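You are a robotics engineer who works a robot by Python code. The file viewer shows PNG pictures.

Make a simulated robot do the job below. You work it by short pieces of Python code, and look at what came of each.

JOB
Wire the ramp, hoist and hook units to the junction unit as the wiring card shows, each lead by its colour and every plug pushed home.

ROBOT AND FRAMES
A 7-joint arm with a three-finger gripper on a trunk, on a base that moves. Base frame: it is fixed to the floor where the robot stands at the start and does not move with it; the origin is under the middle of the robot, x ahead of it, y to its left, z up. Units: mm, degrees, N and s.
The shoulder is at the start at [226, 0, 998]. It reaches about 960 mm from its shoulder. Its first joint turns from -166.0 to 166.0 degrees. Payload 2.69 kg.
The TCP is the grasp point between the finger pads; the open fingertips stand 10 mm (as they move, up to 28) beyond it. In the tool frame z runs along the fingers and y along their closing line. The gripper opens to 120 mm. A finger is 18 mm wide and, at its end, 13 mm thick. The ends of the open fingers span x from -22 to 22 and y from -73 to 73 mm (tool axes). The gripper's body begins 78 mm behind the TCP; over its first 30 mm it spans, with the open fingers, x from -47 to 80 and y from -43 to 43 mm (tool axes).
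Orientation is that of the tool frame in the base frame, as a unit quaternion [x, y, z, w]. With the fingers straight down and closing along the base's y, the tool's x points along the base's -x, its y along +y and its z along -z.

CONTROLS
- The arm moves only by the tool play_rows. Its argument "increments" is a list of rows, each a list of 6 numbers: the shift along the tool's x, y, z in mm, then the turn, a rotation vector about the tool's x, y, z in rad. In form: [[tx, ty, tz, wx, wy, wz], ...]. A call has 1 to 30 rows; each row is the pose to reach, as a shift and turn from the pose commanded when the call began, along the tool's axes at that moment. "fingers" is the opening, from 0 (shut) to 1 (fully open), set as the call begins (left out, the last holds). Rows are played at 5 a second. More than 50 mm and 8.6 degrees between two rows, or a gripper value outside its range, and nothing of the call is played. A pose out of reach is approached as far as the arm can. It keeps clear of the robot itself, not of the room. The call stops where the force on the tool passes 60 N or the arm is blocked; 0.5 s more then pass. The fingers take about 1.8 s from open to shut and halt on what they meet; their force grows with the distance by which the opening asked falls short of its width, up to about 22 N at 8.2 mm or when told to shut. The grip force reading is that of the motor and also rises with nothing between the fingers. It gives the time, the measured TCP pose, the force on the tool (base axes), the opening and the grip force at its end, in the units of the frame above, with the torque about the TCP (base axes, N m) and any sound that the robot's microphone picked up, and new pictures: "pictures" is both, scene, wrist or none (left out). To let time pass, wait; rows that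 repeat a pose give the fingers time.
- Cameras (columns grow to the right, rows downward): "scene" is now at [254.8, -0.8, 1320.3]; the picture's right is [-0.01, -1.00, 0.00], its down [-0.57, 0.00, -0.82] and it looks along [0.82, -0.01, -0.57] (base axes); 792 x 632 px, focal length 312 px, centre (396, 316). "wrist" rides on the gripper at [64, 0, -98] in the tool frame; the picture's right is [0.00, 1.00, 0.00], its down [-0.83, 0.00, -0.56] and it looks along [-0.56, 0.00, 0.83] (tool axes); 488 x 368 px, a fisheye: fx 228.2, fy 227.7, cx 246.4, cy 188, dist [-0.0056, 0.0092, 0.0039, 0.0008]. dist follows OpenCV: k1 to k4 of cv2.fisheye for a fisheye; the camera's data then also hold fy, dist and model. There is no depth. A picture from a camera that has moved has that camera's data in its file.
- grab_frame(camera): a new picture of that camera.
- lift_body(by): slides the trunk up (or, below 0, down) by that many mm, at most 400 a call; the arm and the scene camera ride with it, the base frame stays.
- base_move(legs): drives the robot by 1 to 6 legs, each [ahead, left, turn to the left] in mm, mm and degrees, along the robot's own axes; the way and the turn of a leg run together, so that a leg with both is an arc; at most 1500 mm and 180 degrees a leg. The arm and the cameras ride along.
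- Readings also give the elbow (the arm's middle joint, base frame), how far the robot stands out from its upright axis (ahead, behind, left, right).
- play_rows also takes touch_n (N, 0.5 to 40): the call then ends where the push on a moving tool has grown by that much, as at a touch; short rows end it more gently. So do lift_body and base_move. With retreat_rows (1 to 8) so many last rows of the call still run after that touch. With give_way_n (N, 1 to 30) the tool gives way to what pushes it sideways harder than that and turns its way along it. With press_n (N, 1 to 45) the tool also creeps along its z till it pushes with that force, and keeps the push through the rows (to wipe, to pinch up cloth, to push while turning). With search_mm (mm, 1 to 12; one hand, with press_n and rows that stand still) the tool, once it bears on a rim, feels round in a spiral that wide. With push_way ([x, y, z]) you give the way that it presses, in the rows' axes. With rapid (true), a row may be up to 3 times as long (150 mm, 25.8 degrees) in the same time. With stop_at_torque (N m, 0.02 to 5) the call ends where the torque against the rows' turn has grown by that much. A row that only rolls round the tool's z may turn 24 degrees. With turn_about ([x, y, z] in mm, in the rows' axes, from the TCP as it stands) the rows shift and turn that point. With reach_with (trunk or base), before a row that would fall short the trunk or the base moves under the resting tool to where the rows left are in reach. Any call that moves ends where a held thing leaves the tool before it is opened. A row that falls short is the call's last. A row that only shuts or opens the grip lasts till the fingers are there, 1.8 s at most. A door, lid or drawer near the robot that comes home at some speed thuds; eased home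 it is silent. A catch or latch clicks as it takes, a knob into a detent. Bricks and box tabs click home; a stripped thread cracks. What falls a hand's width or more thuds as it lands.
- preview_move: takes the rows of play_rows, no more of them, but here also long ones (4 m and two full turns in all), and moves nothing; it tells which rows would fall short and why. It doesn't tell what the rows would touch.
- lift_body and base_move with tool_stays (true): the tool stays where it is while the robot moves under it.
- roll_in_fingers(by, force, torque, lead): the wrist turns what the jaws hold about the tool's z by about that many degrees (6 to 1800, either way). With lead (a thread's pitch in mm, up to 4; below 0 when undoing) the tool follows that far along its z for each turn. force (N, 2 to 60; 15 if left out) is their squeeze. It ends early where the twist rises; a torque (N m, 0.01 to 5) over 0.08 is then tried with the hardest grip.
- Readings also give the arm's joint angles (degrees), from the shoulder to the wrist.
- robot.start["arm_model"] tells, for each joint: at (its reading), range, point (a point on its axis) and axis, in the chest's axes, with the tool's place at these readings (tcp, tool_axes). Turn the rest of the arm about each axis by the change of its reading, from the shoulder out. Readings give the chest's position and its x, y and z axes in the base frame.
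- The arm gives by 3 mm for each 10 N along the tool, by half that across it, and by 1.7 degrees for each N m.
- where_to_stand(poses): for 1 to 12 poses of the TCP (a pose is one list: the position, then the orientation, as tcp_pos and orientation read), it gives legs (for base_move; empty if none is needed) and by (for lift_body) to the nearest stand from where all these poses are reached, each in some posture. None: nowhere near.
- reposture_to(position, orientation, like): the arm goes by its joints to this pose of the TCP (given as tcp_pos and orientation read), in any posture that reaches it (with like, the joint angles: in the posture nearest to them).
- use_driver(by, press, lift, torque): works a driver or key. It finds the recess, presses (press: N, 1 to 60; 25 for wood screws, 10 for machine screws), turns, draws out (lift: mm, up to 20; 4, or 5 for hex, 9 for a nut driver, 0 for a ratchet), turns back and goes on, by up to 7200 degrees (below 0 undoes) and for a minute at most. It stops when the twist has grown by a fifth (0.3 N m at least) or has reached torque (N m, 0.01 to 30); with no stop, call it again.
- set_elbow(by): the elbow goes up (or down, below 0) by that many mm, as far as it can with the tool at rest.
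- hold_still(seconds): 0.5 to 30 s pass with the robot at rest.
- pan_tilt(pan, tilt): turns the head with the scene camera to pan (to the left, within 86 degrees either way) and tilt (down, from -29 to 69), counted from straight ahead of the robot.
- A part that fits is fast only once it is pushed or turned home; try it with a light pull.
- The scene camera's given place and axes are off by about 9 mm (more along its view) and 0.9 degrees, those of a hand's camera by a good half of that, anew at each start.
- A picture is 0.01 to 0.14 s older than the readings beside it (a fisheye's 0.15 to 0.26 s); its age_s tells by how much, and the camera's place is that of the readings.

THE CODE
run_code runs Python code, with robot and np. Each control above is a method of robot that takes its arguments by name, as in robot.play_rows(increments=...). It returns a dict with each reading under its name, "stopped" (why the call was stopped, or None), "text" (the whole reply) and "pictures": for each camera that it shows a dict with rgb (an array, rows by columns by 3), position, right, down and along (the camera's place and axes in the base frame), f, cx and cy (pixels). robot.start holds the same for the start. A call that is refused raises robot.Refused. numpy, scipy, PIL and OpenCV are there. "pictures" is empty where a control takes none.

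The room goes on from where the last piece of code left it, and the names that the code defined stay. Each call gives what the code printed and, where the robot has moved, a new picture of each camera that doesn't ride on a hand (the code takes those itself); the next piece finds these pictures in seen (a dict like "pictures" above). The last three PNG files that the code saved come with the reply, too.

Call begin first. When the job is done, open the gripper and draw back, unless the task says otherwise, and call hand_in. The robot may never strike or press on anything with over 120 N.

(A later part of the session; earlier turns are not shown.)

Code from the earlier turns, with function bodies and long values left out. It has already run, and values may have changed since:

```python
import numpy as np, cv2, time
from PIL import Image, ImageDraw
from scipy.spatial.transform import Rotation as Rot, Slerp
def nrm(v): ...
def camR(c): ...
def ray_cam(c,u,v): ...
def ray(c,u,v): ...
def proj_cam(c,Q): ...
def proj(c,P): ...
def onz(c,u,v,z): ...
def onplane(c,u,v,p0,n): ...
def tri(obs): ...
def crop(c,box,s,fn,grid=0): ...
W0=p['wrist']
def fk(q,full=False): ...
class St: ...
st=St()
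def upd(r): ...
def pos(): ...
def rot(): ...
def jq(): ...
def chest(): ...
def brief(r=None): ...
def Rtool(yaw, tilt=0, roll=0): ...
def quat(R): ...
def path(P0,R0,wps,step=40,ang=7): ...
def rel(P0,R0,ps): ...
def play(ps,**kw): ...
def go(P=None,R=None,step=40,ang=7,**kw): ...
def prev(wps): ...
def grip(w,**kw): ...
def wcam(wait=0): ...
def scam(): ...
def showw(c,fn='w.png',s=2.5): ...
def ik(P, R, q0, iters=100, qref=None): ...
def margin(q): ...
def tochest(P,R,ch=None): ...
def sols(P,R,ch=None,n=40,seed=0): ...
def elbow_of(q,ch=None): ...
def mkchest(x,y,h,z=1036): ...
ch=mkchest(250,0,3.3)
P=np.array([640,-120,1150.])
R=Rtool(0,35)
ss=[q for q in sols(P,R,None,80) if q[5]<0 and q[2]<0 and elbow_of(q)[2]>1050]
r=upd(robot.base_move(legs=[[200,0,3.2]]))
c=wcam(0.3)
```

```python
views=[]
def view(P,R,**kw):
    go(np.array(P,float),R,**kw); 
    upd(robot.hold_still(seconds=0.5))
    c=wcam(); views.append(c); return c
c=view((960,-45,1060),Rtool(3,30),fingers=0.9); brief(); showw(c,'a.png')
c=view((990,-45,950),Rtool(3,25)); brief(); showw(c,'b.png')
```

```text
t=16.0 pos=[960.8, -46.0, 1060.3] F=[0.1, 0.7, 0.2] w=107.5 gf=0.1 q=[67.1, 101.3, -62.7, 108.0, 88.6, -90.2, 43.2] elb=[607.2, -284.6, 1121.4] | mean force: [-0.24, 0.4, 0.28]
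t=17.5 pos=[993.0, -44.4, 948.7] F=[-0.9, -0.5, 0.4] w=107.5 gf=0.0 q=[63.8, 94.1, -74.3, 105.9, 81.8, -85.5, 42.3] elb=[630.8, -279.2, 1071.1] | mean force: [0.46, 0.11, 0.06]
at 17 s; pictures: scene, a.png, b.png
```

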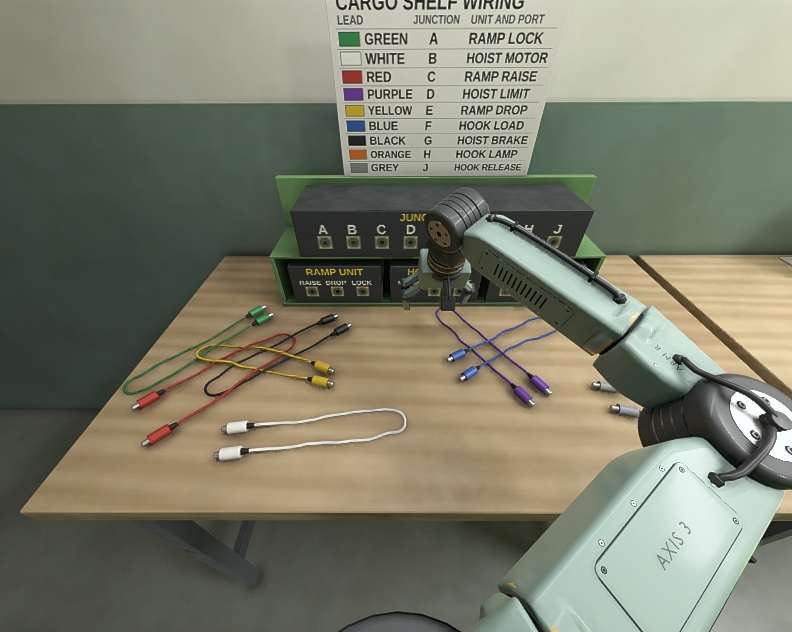

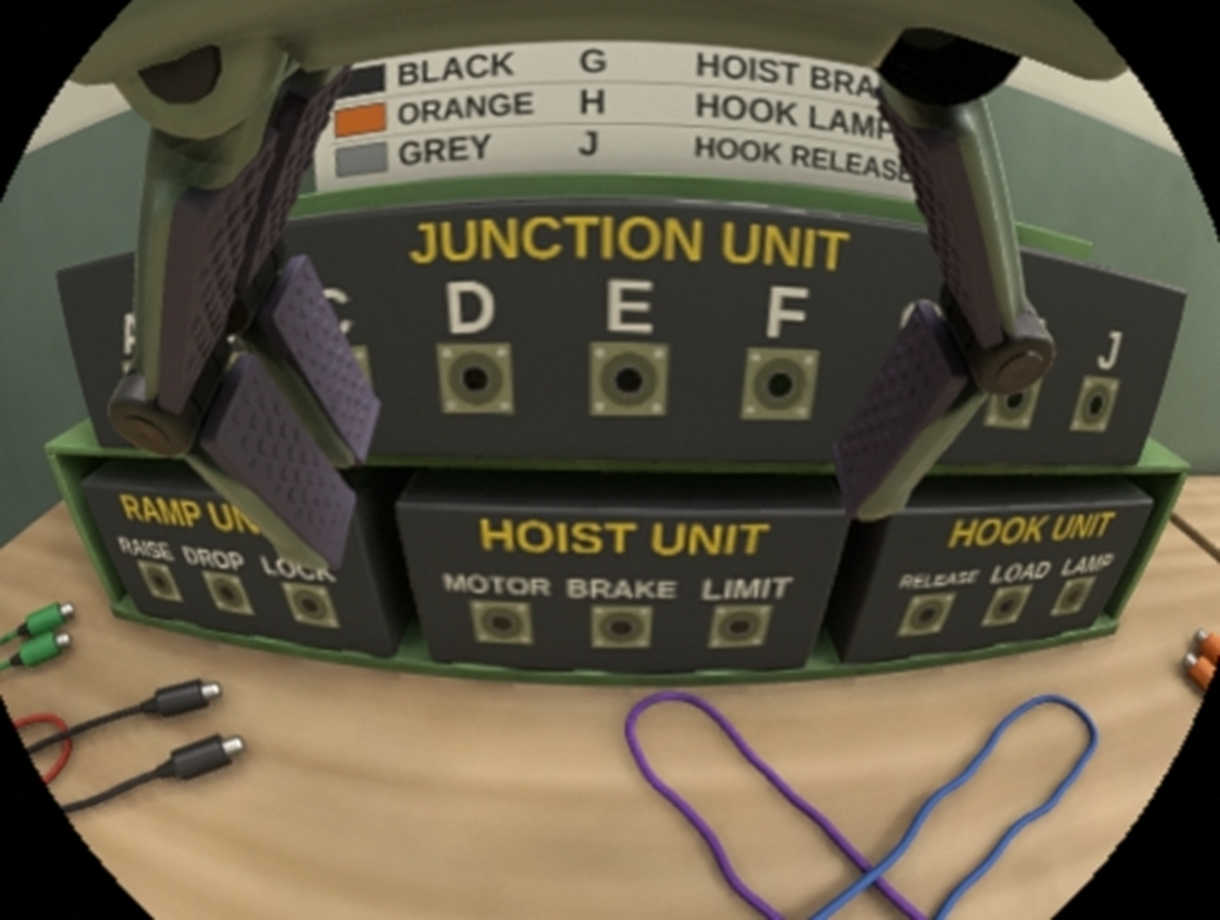

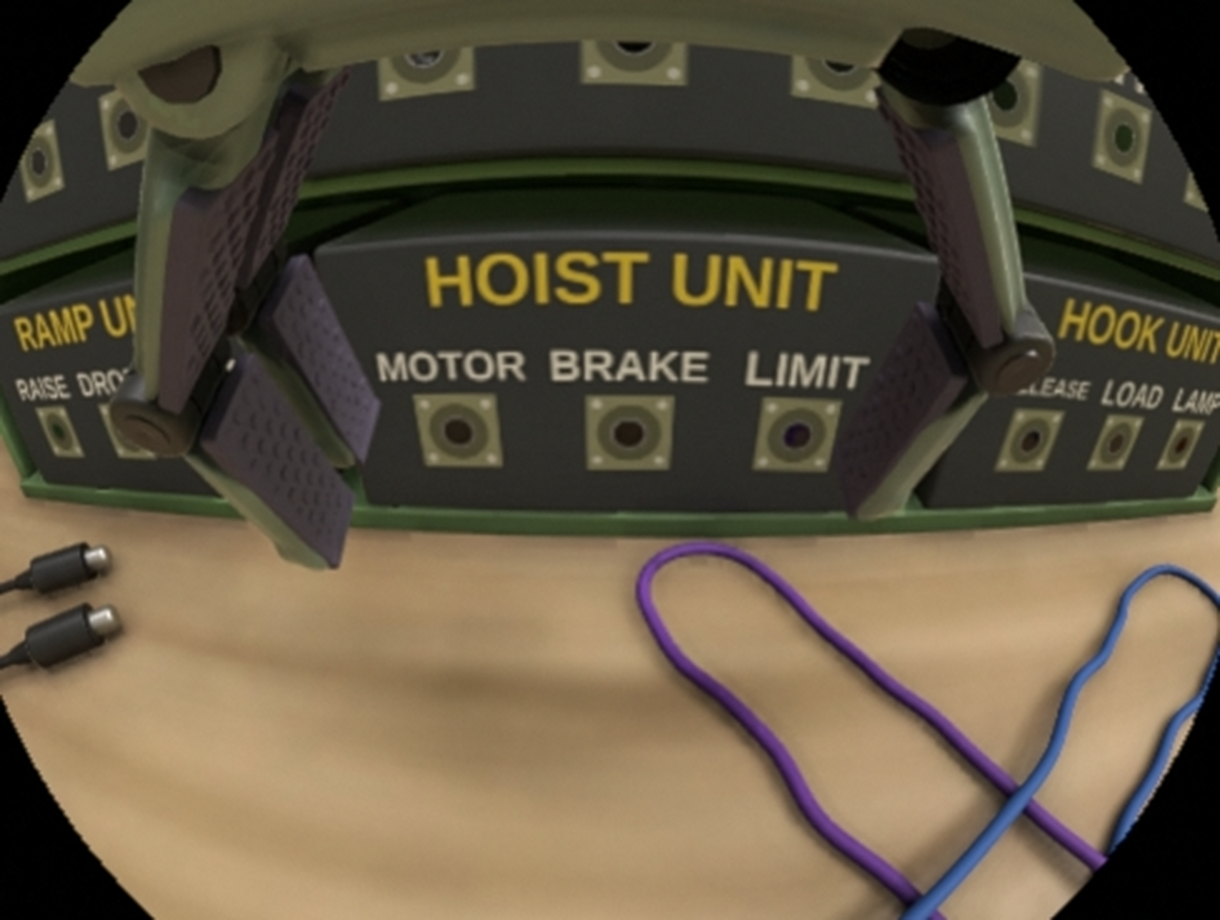

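```python
L=[((980,90,950),(3,20)),((970,190,960),(3,25)),((960,150,1060),(3,25)),((940,60,1050),(28,25)),((940,30,1000),(-25,15)),((960,-100,1000),(3,20,20)),((960,-100,1000),(3,20,-20)),((970,-200,1060),(3,25)),((990,-250,960),(3,22)),((940,-180,1000),(-20,35)),((930,-150,1020),(30,10))]
for P,a in L:
    c=view(P,Rtool(*a)); brief()
def sheet(cs,fn,cols=4,s=1.0):
    w,h=int(488*s),int(368*s); rows=(len(cs)+cols-1)//cols
    im=Image.new('RGB',(w*cols,h*rows))
    for i,c in enumerate(cs): im.paste(Image.fromarray(c['rgb'][::-1,::-1]).resize((w,h),Image.LANCZOS),((i%cols)*w,(i//cols)*h))
    im.save(fn)
sheet(views[2:],'a.png')
```

```text
t=19.2 pos=[975.6, 88.7, 952.1] F=[-0.6, 0.4, 0.3] w=107.5 gf=0.1 q=[47.9, 98.9, -76.2, 105.1, 85.0, -90.6, 57.8] elb=[702.2, -208.0, 1099.8] | mean force: [-0.26, 0.07, -0.04]
t=20.8 pos=[971.4, 190.0, 960.5] F=[0.7, -0.6, 0.6] w=107.5 gf=0.1 q=[36.0, 101.6, -78.2, 104.5, 80.8, -89.6, 69.3] elb=[739.3, -146.0, 1115.2] | mean force: [-0.27, 0.01, 0.12]
t=22.4 pos=[958.3, 150.3, 1060.5] F=[-0.2, -0.6, 0.2] w=107.5 gf=0.0 q=[40.7, 107.9, -68.3, 101.2, 89.6, -95.9, 62.9] elb=[716.0, -165.6, 1158.7] | mean force: [0.26, 0.09, 0.13]
t=24.1 pos=[939.0, 62.0, 1050.1] F=[-0.2, 0.5, -0.1] w=107.5 gf=0.1 q=[55.8, 97.5, -60.3, 107.3, 94.6, -93.8, 28.8] elb=[664.7, -249.1, 1097.8] | mean force: [0.03, 0.02, 0.24]
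t=26.6 pos=[941.9, 29.3, 998.7] F=[-0.4, 0.2, -0.2] w=107.5 gf=0.0 q=[52.6, 104.2, -72.2, 104.0, 93.3, -101.0, 80.7] elb=[675.6, -226.7, 1133.4] | mean force: [-0.22, 0.03, -0.04]
t=28.5 pos=[958.9, -99.1, 998.7] F=[0.1, 0.1, -0.7] w=107.5 gf=0.0 q=[70.3, 85.8, -60.5, 98.3, 97.4, -92.6, 32.6] elb=[592.7, -303.4, 1028.7] | mean force: [0.16, 0.48, -0.34]
t=30.6 pos=[960.3, -102.3, 1001.3] F=[0.2, 0.4, 0.0] w=107.5 gf=0.1 q=[64.7, 103.6, -73.5, 106.9, 79.6, -99.4, 37.1] elb=[621.0, -273.9, 1127.4] | mean force: [-0.11, -0.12, 0.02]
t=32.1 pos=[971.1, -198.4, 1060.6] F=[0.2, 0.0, 0.2] w=107.5 gf=0.1 q=[73.1, 97.4, -60.9, 91.6, 89.9, -95.6, 19.9] elb=[577.3, -307.2, 1099.0] | mean force: [0.24, 0.42, 0.21]
t=33.6 pos=[991.9, -250.2, 960.8] F=[0.6, -0.5, -0.2] w=107.5 gf=0.2 q=[74.4, 90.5, -68.3, 87.8, 84.5, -89.9, 12.4] elb=[572.4, -314.7, 1045.1] | mean force: [-0.18, 0.04, 0.41]
t=35.4 pos=[938.3, -178.9, 999.9] F=[-0.3, -0.3, -0.5] w=107.5 gf=0.0 q=[80.4, 93.2, -65.8, 115.2, 73.7, -91.1, 54.9] elb=[536.7, -326.1, 1060.8] | mean force: [0.1, 0.46, 0.5]
t=37.9 pos=[931.1, -149.4, 1018.2] F=[1.0, -0.2, 0.5] w=107.5 gf=0.0 q=[71.4, 101.1, -67.4, 91.9, 103.1, -101.6, -1.6] elb=[584.5, -298.8, 1110.6] | mean force: [-0.28, -0.19, -0.3]
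at 38 s; pictures: scene, a.png
```

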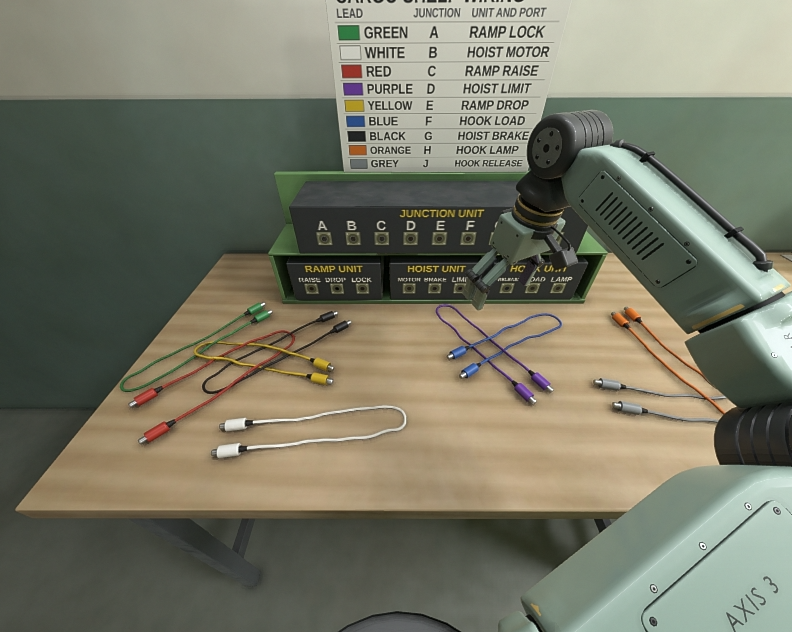

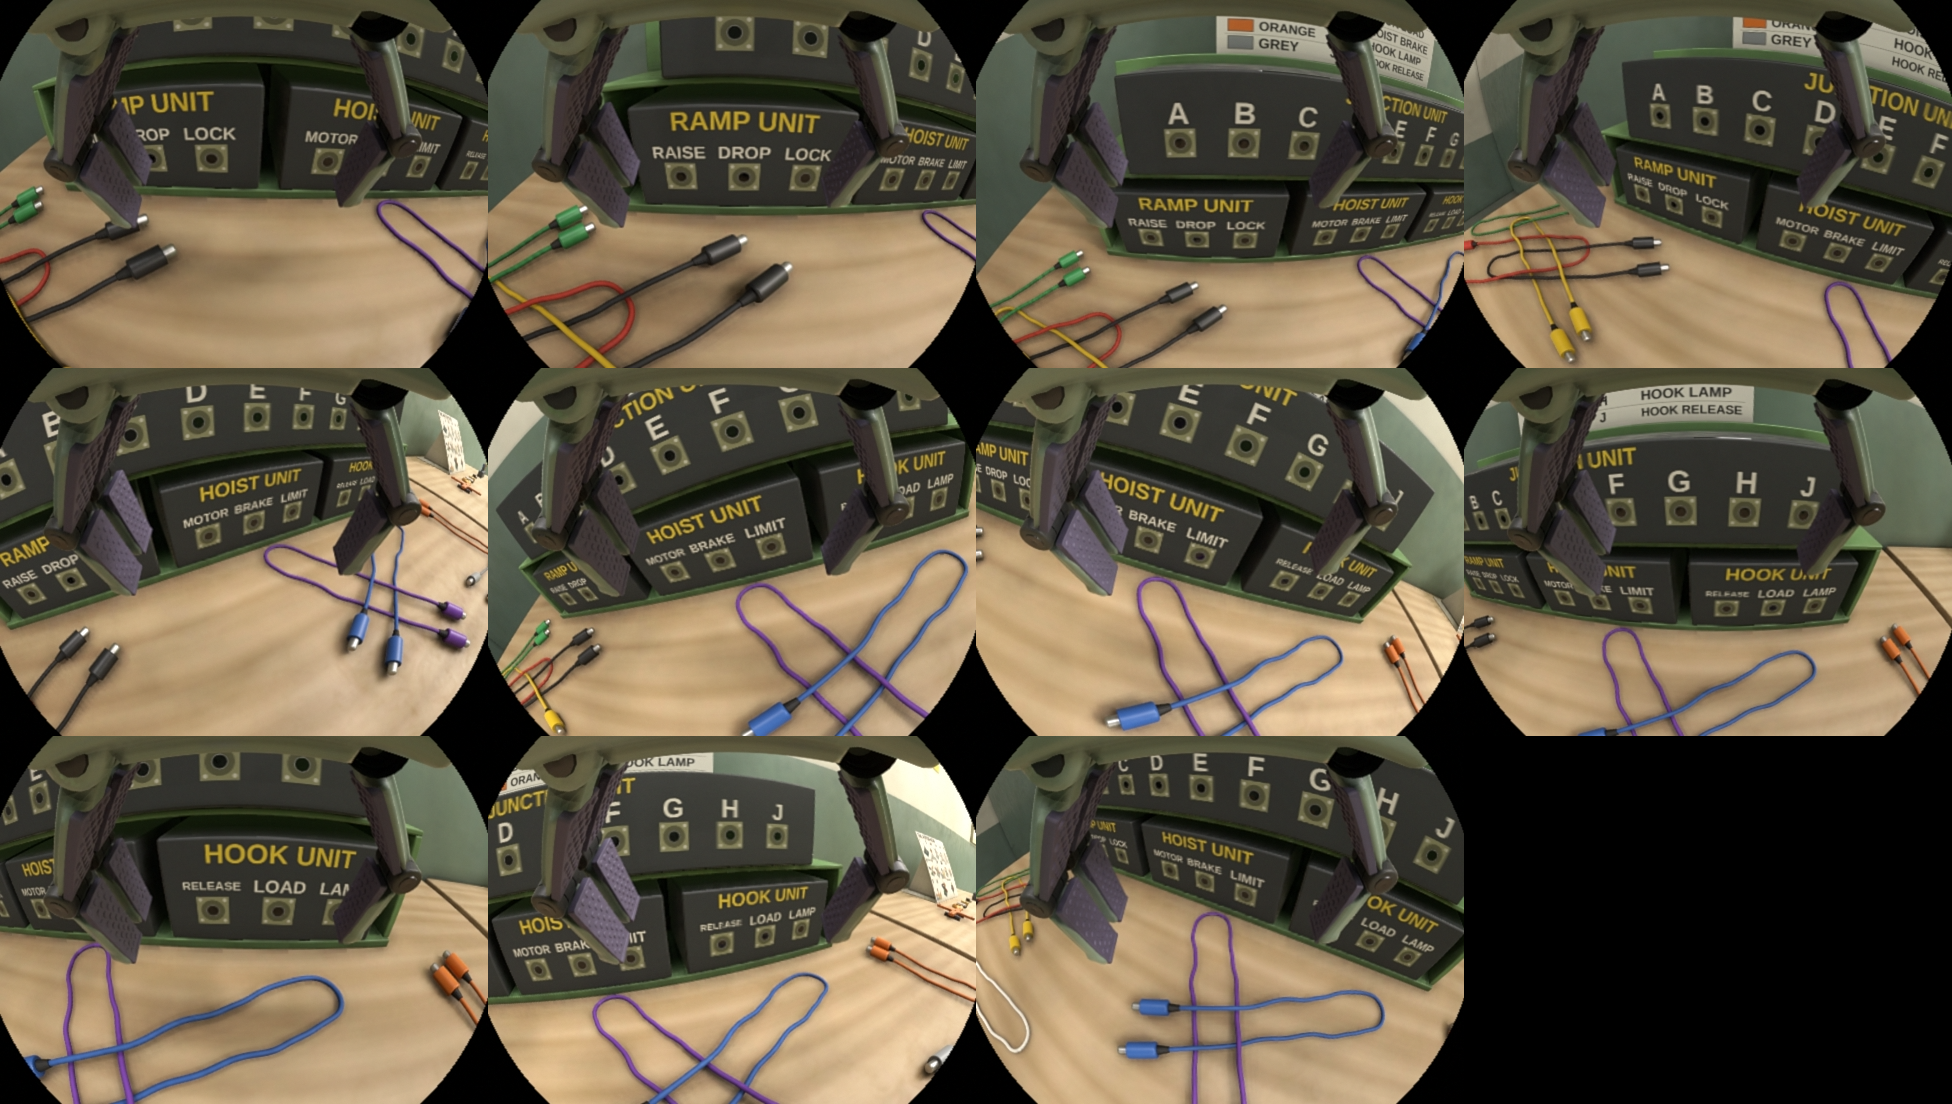

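```python
def uvd(X,Y,s=2.5): return 487-((X+.5)/s-.5),367-((Y+.5)/s-.5)
def uvs(X,Y): return 487-X%488,367-Y%368
print(tri([(views[0],*uvd(621,627)),(views[1],*uvd(630,433)),(views[6],*uvs(253,522)),(views[12],*uvs(1205,881))]))
print(tri([(views[0],*uvd(628,380)),(views[6],*uvs(257,417)),(views[12],*uvs(1201,788)),(views[7],*uvs(669,455))]))
print(tri([(views[3],*uvs(681,176)),(views[4],*uvs(1150,237)),(views[5],*uvs(1642,193)),(views[6],*uvs(31,594))]))
print(tri([(views[9],*uvs(1814,606)),(views[11],*uvs(800,929)),(views[12],*uvs(1407,957)),(views[8],*uvs(1352,600))]))
def rectify(c,P0,ex,ey,w,h,res):
    xs=(np.arange(w)-(w-1)/2)*res; ys=(np.arange(h)-(h-1)/2)*res
    G=P0+xs[None,:,None]*np.asarray(ex)+ys[:,None,None]*np.asarray(ey)
    uv=proj(c,G).astype(np.float32)
    return cv2.remap(c['rgb'],uv[...,0],uv[...,1],cv2.INTER_CUBIC),uv
```

```text
(array([1070.11,  -49.23,  910.73]), [1.92, 0.8, 0.81, 0.52])
(array([1069.61,  -49.22, 1041.57]), [1.11, 0.52, 0.15, 0.7])
(array([1057.11,  241.09,  912.89]), [0.74, 0.84, 2.32, 3.05])
(array([1071.74, -337.34,  915.44]), [1.09, 3.32, 2.39, 2.26])
at 38 s; pictures: none, as the robot has not moved
```

```python
names=['A','B','C','D','E','F','G','H','J','RAISE','DROP','LOCK','MOTOR','BRAKE','LIMIT','RELEASE','LOAD','LAMP']
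yaw0=2.5; ey=np.array([-np.sin(np.radians(yaw0)),np.cos(np.radians(yaw0)),0]); ez=np.array([0,0,1.])
ims=[rectify(views[i],np.array([1070,-49,980.]),-ey,-ez,1600,520,0.5)[0] for i in (0,1,9)]
Image.fromarray(np.vstack(ims)).save('a.png')
```

```text
at 38 s; pictures: a.png
```

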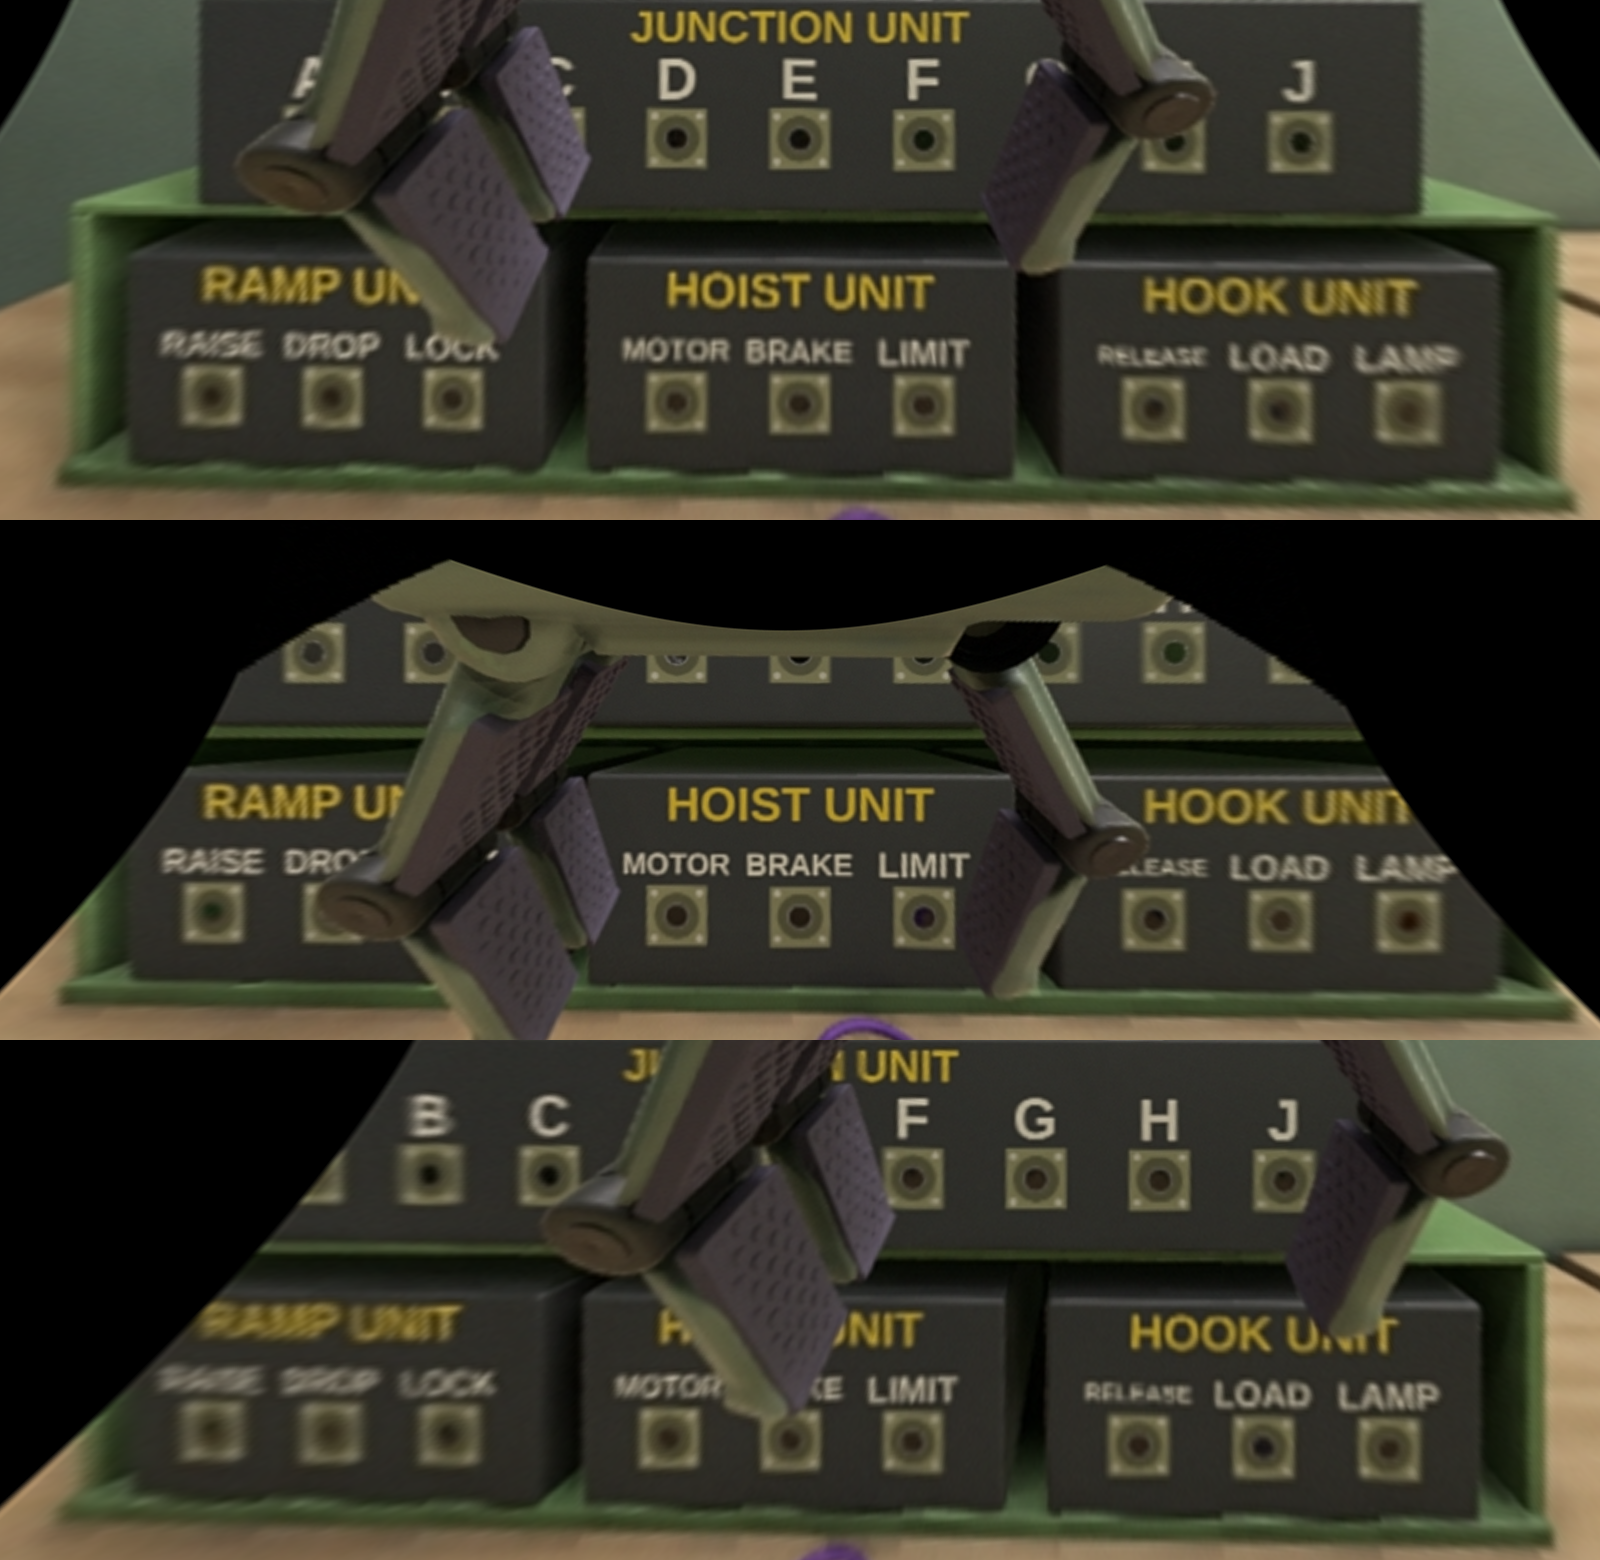

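```python
from scipy.optimize import least_squares
offs={n:(4-i)*62 for i,n in enumerate(names[:9])}
offs.update(dict(RAISE=297,DROP=235,LOCK=173,MOTOR=62,BRAKE=0,LIMIT=-62,RELEASE=-173,LOAD=-235,LAMP=-297))
SK={n:np.array([1070,-49,1041.5 if len(n)==1 else 911.])+ey*offs[n] for n in names}
def gray(im): return im.astype(np.float32)@np.array([.5,.5,0],np.float32)
t=gray(rectify(views[1],SK['BRAKE']+[0,0,0.5],-ey,-ez,101,101,0.5)[0])
best=None
for dy in np.arange(-2,2.1,.25):
  for dz in np.arange(-2,2.1,.25):
    t=gray(rectify(views[1],SK['BRAKE']+ey*dy+ez*dz,-ey,-ez,71,71,0.5)[0]); e=np.abs(t-t[::-1,::-1]).mean()
    if best is None or e<best[0]: best=(e,dy,dz,t)
print(best[:3]); t=best[3]; TM=sum(np.rot90(x,k) for x in (t,t.T) for k in range(4))/8; TM=np.ascontiguousarray(TM,np.float32)
def detect(c,P,srch=14,thr=0.8):
    n=71+2*int(srch*2)
    u0=proj(c,P)
    if not(15<u0[0]<473 and 15<u0[1]<353): return None
    im,uv=rectify(c,P,-ey,-ez,n,n,0.5)
    m=cv2.matchTemplate(gray(im),TM,cv2.TM_CCOEFF_NORMED)
    j,i=np.unravel_index(m.argmax(),m.shape)
    if m[j,i]<thr or min(i,j)==0 or max(i,j)==m.shape[0]-1: return None
    di=.5*(m[j,i-1]-m[j,i+1])/(m[j,i-1]-2*m[j,i]+m[j,i+1]); dj=.5*(m[j-1,i]-m[j+1,i])/(m[j-1,i]-2*m[j,i]+m[j+1,i])
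    h=(m.shape[0]-1)/2
    Pm=P-ey*(i+di-h)*.5-ez*(j+dj-h)*.5
    return proj(c,Pm),float(m[j,i]),Pm
obs=[]
for k,c in enumerate(views):
    l=[]
    for n in names:
        d=detect(c,SK[n])
        if d: obs.append((k,n,d[0])); l.append('%s:%.2f'%(n,d[1]))
    print(k,' '.join(l))
for c in views[:4]: print(c['R'].T@(c['position']-c['tcp']), (c['R'].T@camR(c)).round(4).ravel()*100)
def corr(c,x):
    d=dict(c); Rc=camR(c); d['position']=c['position']+Rc@x[:3]; Rn=Rc@Rot.from_rotvec(x[3:6]).as_matrix()
    d['right'],d['down'],d['along']=Rn.T
    if len(x)>6: d['f']=c['f']*(1+x[6]); d['fy']=c['fy']*(1+x[6])
    return d
def res(x):
    cs=[corr(c,x[:7]) for c in views]; Ps=x[7:].reshape(-1,3)
    return np.r_[np.concatenate([proj(cs[k],Ps[names.index(n)])-uv for k,n,uv in obs]),x[6]*100]
x0=np.r_[np.zeros(7),np.concatenate([SK[n] for n in names])]
s=least_squares(res,x0,loss='soft_l1',f_scale=0.5,x_scale='jac'); x=s.x
print(x[:3],np.degrees(x[3:6]),x[6]*100,'rms',res(x0).std(),res(x).std())
for n,P in zip(names,x[7:].reshape(-1,3)): print(n,P)
rr=res(x)[:-1].reshape(-1,2)
for k in range(len(views)): 
    e=np.array([r_ for r_,o in zip(rr,obs) if o[0]==k]); print(k,len(e),e.mean(0),e.std(0))
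```

```text
(np.float32(3.478675), np.float64(0.0), np.float64(0.5))
0 D:0.98 E:0.99 F:0.98 J:0.95 RAISE:0.93 DROP:0.95 LOCK:0.96 MOTOR:0.97 BRAKE:0.98 LIMIT:0.97 RELEASE:0.95 LOAD:0.93 LAMP:0.92
1 H:0.97 RAISE:0.95 MOTOR:0.99 BRAKE:1.00 LIMIT:0.98 RELEASE:0.97 LOAD:0.96 LAMP:0.93
2 F:0.93 LOCK:0.99 MOTOR:0.98 LIMIT:0.97 RELEASE:0.93
3 A:0.92 B:0.92 D:0.96 E:0.95 RAISE:0.99 DROP:0.99 LOCK:0.99 MOTOR:0.98 BRAKE:0.96 LIMIT:0.95
4 A:0.98 B:0.99 C:0.99 F:0.95 G:0.89 RAISE:0.96 DROP:0.97 LOCK:0.97 MOTOR:0.97 BRAKE:0.95 LIMIT:0.93
5 A:0.96 B:0.96 C:0.98 F:0.98 RAISE:0.94 DROP:0.95 LOCK:0.96 MOTOR:0.98 BRAKE:0.98 LIMIT:0.98
6 D:0.99 E:0.98 F:0.97 G:0.96 RAISE:0.97 DROP:0.97 MOTOR:0.98 BRAKE:0.97 LIMIT:0.96 RELEASE:0.93
7 E:0.99 F:0.99 G:0.98 RAISE:0.90 DROP:0.94 MOTOR:0.98 BRAKE:0.98 LIMIT:0.98 LAMP:0.96
8 E:0.98 F:0.99 G:0.98 DROP:0.95 BRAKE:0.98 LIMIT:0.98 RELEASE:0.97 LOAD:0.96 LAMP:0.94
9 B:0.89 C:0.89 F:0.94 G:0.99 H:0.99 J:0.89 RAISE:0.87 DROP:0.89 LOCK:0.91 MOTOR:0.95 BRAKE:0.87 LIMIT:0.96 RELEASE:0.98 LOAD:0.96 LAMP:0.96
10 E:0.97 H:0.82 J:0.83 MOTOR:0.95 RELEASE:0.99 LOAD:0.98
11 D:0.97 G:0.98 H:0.97 J:0.96 MOTOR:0.98 BRAKE:0.98 LIMIT:0.82 RELEASE:0.97 LOAD:0.97 LAMP:0.96
12 C:0.95 D:0.96 E:0.97 F:0.98 G:0.99 J:0.97 LOCK:0.90 MOTOR:0.95 BRAKE:0.96 LIMIT:0.97 LOAD:0.98 LAMP:0.97
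[ 62.87   1.4  -99.33] [  0.25 -83.2  -55.48 100.     0.24   0.09   0.05 -55.48  83.2 ]
[ 62.87  -0.05 -98.56] [  0.52 -82.99 -55.79 100.     0.45   0.26   0.04 -55.79  82.99]
[ 64.98   0.95 -97.49] [  0.2  -83.16 -55.54 100.     0.36  -0.17   0.34 -55.54  83.16]
[ 64.45  -0.16 -98.83] [  0.36 -83.08 -55.66 100.     0.31   0.19   0.02 -55.66  83.08]
[-0.44 -4.1   6.46] [-0.1   0.11 -0.24] 0.4005539522832124 rms 2.54693481776252 0.42664726917561957
A [1062.32  190.53 1034.73]
B [1063.79  130.23 1035.  ]
C [1063.81   70.21 1035.76]
D [1067.42   11.6  1034.91]
E [1069.63  -48.29 1035.18]
F [1071.49 -108.32 1035.39]
G [1074.1  -168.51 1035.24]
H [1076.12 -228.23 1035.55]
J [1078.23 -288.55 1035.56]
RAISE [1059.24  240.6   906.61]
DROP [1061.15  180.45  906.89]
LOCK [1063.12  120.58  906.7 ]
MOTOR [1067.18   11.03  906.85]
BRAKE [1069.44  -48.81  906.94]
LIMIT [1071.62 -108.82  906.87]
RELEASE [1075.64 -218.76  906.86]
LOAD [1078.07 -279.11  906.79]
LAMP [1080.3  -338.9   906.82]
0 13 [ 0.1  -0.38] [0.17 0.19]
1 8 [-0.06 -0.48] [0.13 0.19]
2 5 [0.15 0.77] [0.21 0.15]
3 10 [-0.12  0.36] [0.19 0.21]
4 11 [ 0.8  -0.27] [0.28 0.13]
5 10 [ 0.1  -0.12] [0.43 0.4 ]
6 10 [-0.3   0.12] [0.31 0.23]
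7 9 [ 0.07 -0.01] [0.16 0.09]
8 9 [-0.31  0.02] [0.08 0.14]
9 15 [-0.64 -0.35] [0.36 0.19]
10 6 [ 0.1  -0.07] [0.08 0.12]
11 10 [0.34 0.51] [0.12 0.17]
12 12 [0.05 0.55] [0.2  0.18]
at 38 s; pictures: none, as the robot has not moved
```

```python
def model(m):
    # m: x,y,zlow,yaw,dzup,unit offset,dx upper
    a=np.radians(m[3]); e1=np.array([np.cos(a),np.sin(a),0]); e2=np.array([-np.sin(a),np.cos(a),0])
    o={n:(4-i)*60 for i,n in enumerate(names[:9])}
    o.update(dict(RAISE=m[5]+60,DROP=m[5],LOCK=m[5]-60,MOTOR=60,BRAKE=0,LIMIT=-60,RELEASE=60-m[5],LOAD=-m[5],LAMP=-60-m[5]))
    return {n:np.array(m[:3])+e2*o[n]+((ez*m[4]+e1*m[6]) if len(n)==1 else 0) for n in names}
SK={n:P for n,P in zip(names,x[7:].reshape(-1,3))}
vc=[corr(c,x[:6]) for c in views]
obs=[]
for k,c in enumerate(vc):
    for n in names:
        d=detect(c,SK[n],6,0.93)
        if d: obs.append((k,n,d[0]))
NV=len(views)
def res2(z):
    M=model(z[6:13]); d=z[13:].reshape(NV,6)
    cs=[corr(c,z[:6]+d[k]) for k,c in enumerate(views)]
    return np.r_[np.concatenate([proj(cs[k],M[n])-uv for k,n,uv in obs])/0.1,(d[:,:3]/0.4).ravel(),(d[:,3:]/np.radians(.1)).ravel()]
z0=np.r_[x[:6],1069.4,-48.8,906.9,2.2,128,230,0,np.zeros(NV*6)]
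s=least_squares(res2,z0,loss='soft_l1',x_scale='jac'); z=s.x
print(z[:3],np.degrees(z[3:6]),z[6:13]); print('px rms',res2(z)[:2*len(obs)].std()*.1)
d=z[13:].reshape(NV,6); print(d[:,:3].std(0),np.degrees(d[:,3:].std(0)))
C=np.linalg.inv(s.jac.T@s.jac); print(np.sqrt(np.diag(C))[:13])
A=[];B=[]
for k,c in enumerate(views):
    cc=corr(c,z[:6]+d[k])
    A.append(np.r_[c['R'].T@(cc['position']-c['tcp']),np.degrees(Rot.from_matrix(c['R'].T@camR(cc)).as_rotvec())])
    B.append(np.r_[c['R'].T@(c['position']-c['tcp']),np.degrees(Rot.from_matrix(c['R'].T@camR(c)).as_rotvec())])
A=np.array(A);B=np.array(B); print(A.mean(0),A.std(0)); print(B.mean(0),B.std(0))
```

```text
[ 0.06 -2.86  7.72] [-0.16  0.1  -0.13] [1070.09  -48.48  908.14    1.95  128.24  229.97    0.27]
px rms 0.06471610472153808
[0.67 0.35 0.5 ] [0.06 0.04 0.04]
[0.62 0.94 0.8  0.   0.   0.   0.73 0.62 1.08 0.06 0.06 0.07 0.24]
[ 61.48   0.26 -90.54 -26.67 -26.53  86.73] [0.73 0.63 0.48 0.08 0.09 0.06]
[ 63.38   0.23 -98.45 -26.51 -26.45  86.91] [1.03 1.01 0.72 0.11 0.1  0.08]
at 38 s; pictures: none, as the robot has not moved
```

```python
HE=z[:6].copy(); PM=z[6:13].copy(); SK=model(PM)
# camera in tool: average of the given poses, corrected
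Rs=Rot.from_matrix([c['R'].T@camR(corr(c,HE)) for c in views]).mean().as_matrix()
Rnom=Rot.from_matrix([c['R'].T@camR(c) for c in views]).mean().as_matrix(); print(Rnom.T*100)
CP=np.array([63.7,0.1,-98.3])+Rnom@HE[:3]; CR=Rs; print(CP,CR.T*100)
def toolcam(c):
    d=dict(c); d['position']=CP; d['right'],d['down'],d['along']=CR.T; return d
def overlay(c,pts,fn,box=None,s=2.5,lines=()):
    # box in rotated-picture pixels
    im=Image.fromarray(c['rgb'][::-1,::-1]); box=box or (0,0,488,368)
    im=im.crop(box); im=im.resize((int(im.width*s),int(im.height*s)),Image.BICUBIC); d=ImageDraw.Draw(im)
    def T(P):
        u,v=proj(c,P); return (487-u-box[0]+.5)*s-.5,(367-v-box[1]+.5)*s-.5
    for P in pts:
        X,Y=T(P); d.line([X-4,Y,X+4,Y],fill=(0,255,255)); d.line([X,Y-4,X,Y+4],fill=(0,255,255))
    for L in lines: d.line([T(P) for P in L],fill=(255,0,255))
    if fn: im.save(fn)
    return im
overlay(toolcam(W0),[(x_,60,10) for x_ in(22,4,-4,-22)]+[(x_,-60,10) for x_ in (9,-9)],'a.png',(40,80,440,260),4)
tc=toolcam(W0)
```

```text
[[  0.4  100.     0.05]
 [-83.08   0.36 -55.66]
 [-55.66   0.18  83.08]]
[ 61.78   0.17 -90.3 ] [[  0.68 100.     0.04]
 [-82.91   0.58 -55.9 ]
 [-55.9    0.35  82.92]]
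at 38 s; pictures: a.png
```

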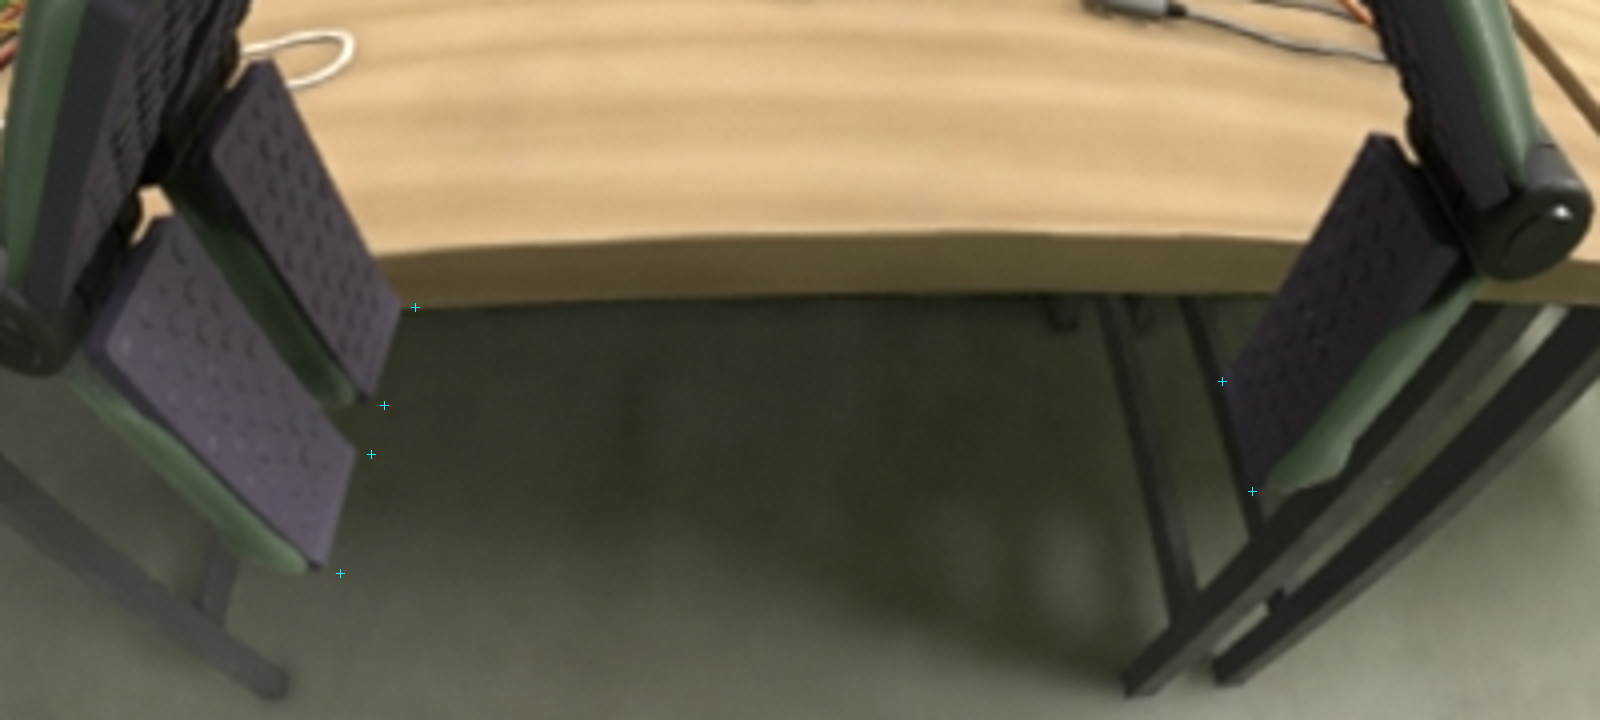

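```python
lib4 = r'''
NOMP=np.array([63.7,0.1,-98.3])
def Rmean(Rs): return Rot.from_matrix(np.array(Rs)).mean().as_matrix()
def wcam():
    c=robot.grab_frame(camera='wrist')['pictures']['wrist']; c=dict(c)
    c['raw']=(np.array(c['position']),camR(c)); c['tcp_r']=pos(); c['R_r']=rot()
    R=Rmean([rot(),camR(c)@Rnom.T]); P=.5*(pos()+c['position']-R@NOMP)
    setcam(c,P,R); st.est=(P,R); return c
def setcam(c,P,R):
    c['tcp']=P; c['R']=R; c['position']=P+R@CP; c['right'],c['down'],c['along']=(R@CR).T; return c
def resync():
    wcam(); st.cmd=st.est
def play(ps,**kw):
    i=0; r=None
    while i<len(ps):
        P0,R0=st.cmd; j=i
        while j<len(ps) and j-i<30 and (j==i or Rot.from_matrix(R0.T@ps[j][1]).magnitude()<2.9): j+=1
        r=upd(robot.play_rows(increments=rel(P0,R0,ps[i:j]),**kw))
        st.cmd=ps[j-1]
        e=np.linalg.norm(pos()-st.cmd[0]); ea=np.degrees(Rot.from_matrix(rot().T@st.cmd[1]).magnitude())
        if r['stopped'] or any(k in kw for k in('press_n','give_way_n','search_mm')):
            if r['stopped']: print('STOP:',r['stopped'])
            resync(); return r
        if e>5 or ea>1.5:
            print('OFF by %.1f mm %.1f deg'%(e,ea), r['text'].split('head pan')[-1]); 
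        i=j
    return r
def go(P=None,R=None,step=40,ang=7,**kw):
    P=st.cmd[0] if P is None else np.asarray(P,float); R=st.cmd[1] if R is None else R
    return play(path(*st.cmd,[(P,R)],step,ang),**kw)
def look(w=0.5):
    upd(robot.hold_still(seconds=w)); return wcam()
def view(P,R,**kw):
    go(P,R,**kw); return look()
def ortho(c,x0,x1,y0,y1,z,res):
    return rectify(c,np.array([(x0+x1)/2,(y0+y1)/2,z]),[0,-1,0],[-1,0,0],int((y1-y0)/res)+1,int((x1-x0)/res)+1,res)[0]
'''
open('lib4.py','w').write(lib4); exec(lib4)
resync()
pv=[]
for P,a in [((950,150,960),(-40,5)),((950,170,930),(-40,10)),((975,170,935),(30,10)),((950,140,935),(-90,0))]:
    c=view(P,Rtool(*a)); pv.append(c); print(st.est[0]-st.cmd[0],np.degrees(Rot.from_matrix(st.est[1]@st.cmd[1].T).as_rotvec()),jq(),st.r['elbow'])
sheet(pv,'a.png',2,2)
```

```text
[2.31 0.78 0.06] [-0.23  0.3   0.1 ] [ 34.6 110.7 -86.   90.5 105.9 -94.7  99.7] [730.6, -131.2, 1162.4]
[ 0.97 -3.41 -0.19] [-0.19  0.47 -0.25] [ 32.2 110.1 -89.2  94.1 100.8 -92.3 105. ] [738.4, -120.7, 1152.5]
[-0.33 -0.99 -0.65] [-0.09  0.25 -0.22] [ 36.4 103.7 -82.7  92.6  99.1 -88.2  30.9] [735.0, -145.9, 1113.4]
[-0.42 -1.64 -0.49] [-0.1   0.37 -0.18] [ 36.9 109.  -87.9  90.2 109.4 -92.3 147.1] [728.4, -142.7, 1148.6]
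at 51 s; pictures: scene, a.png
```

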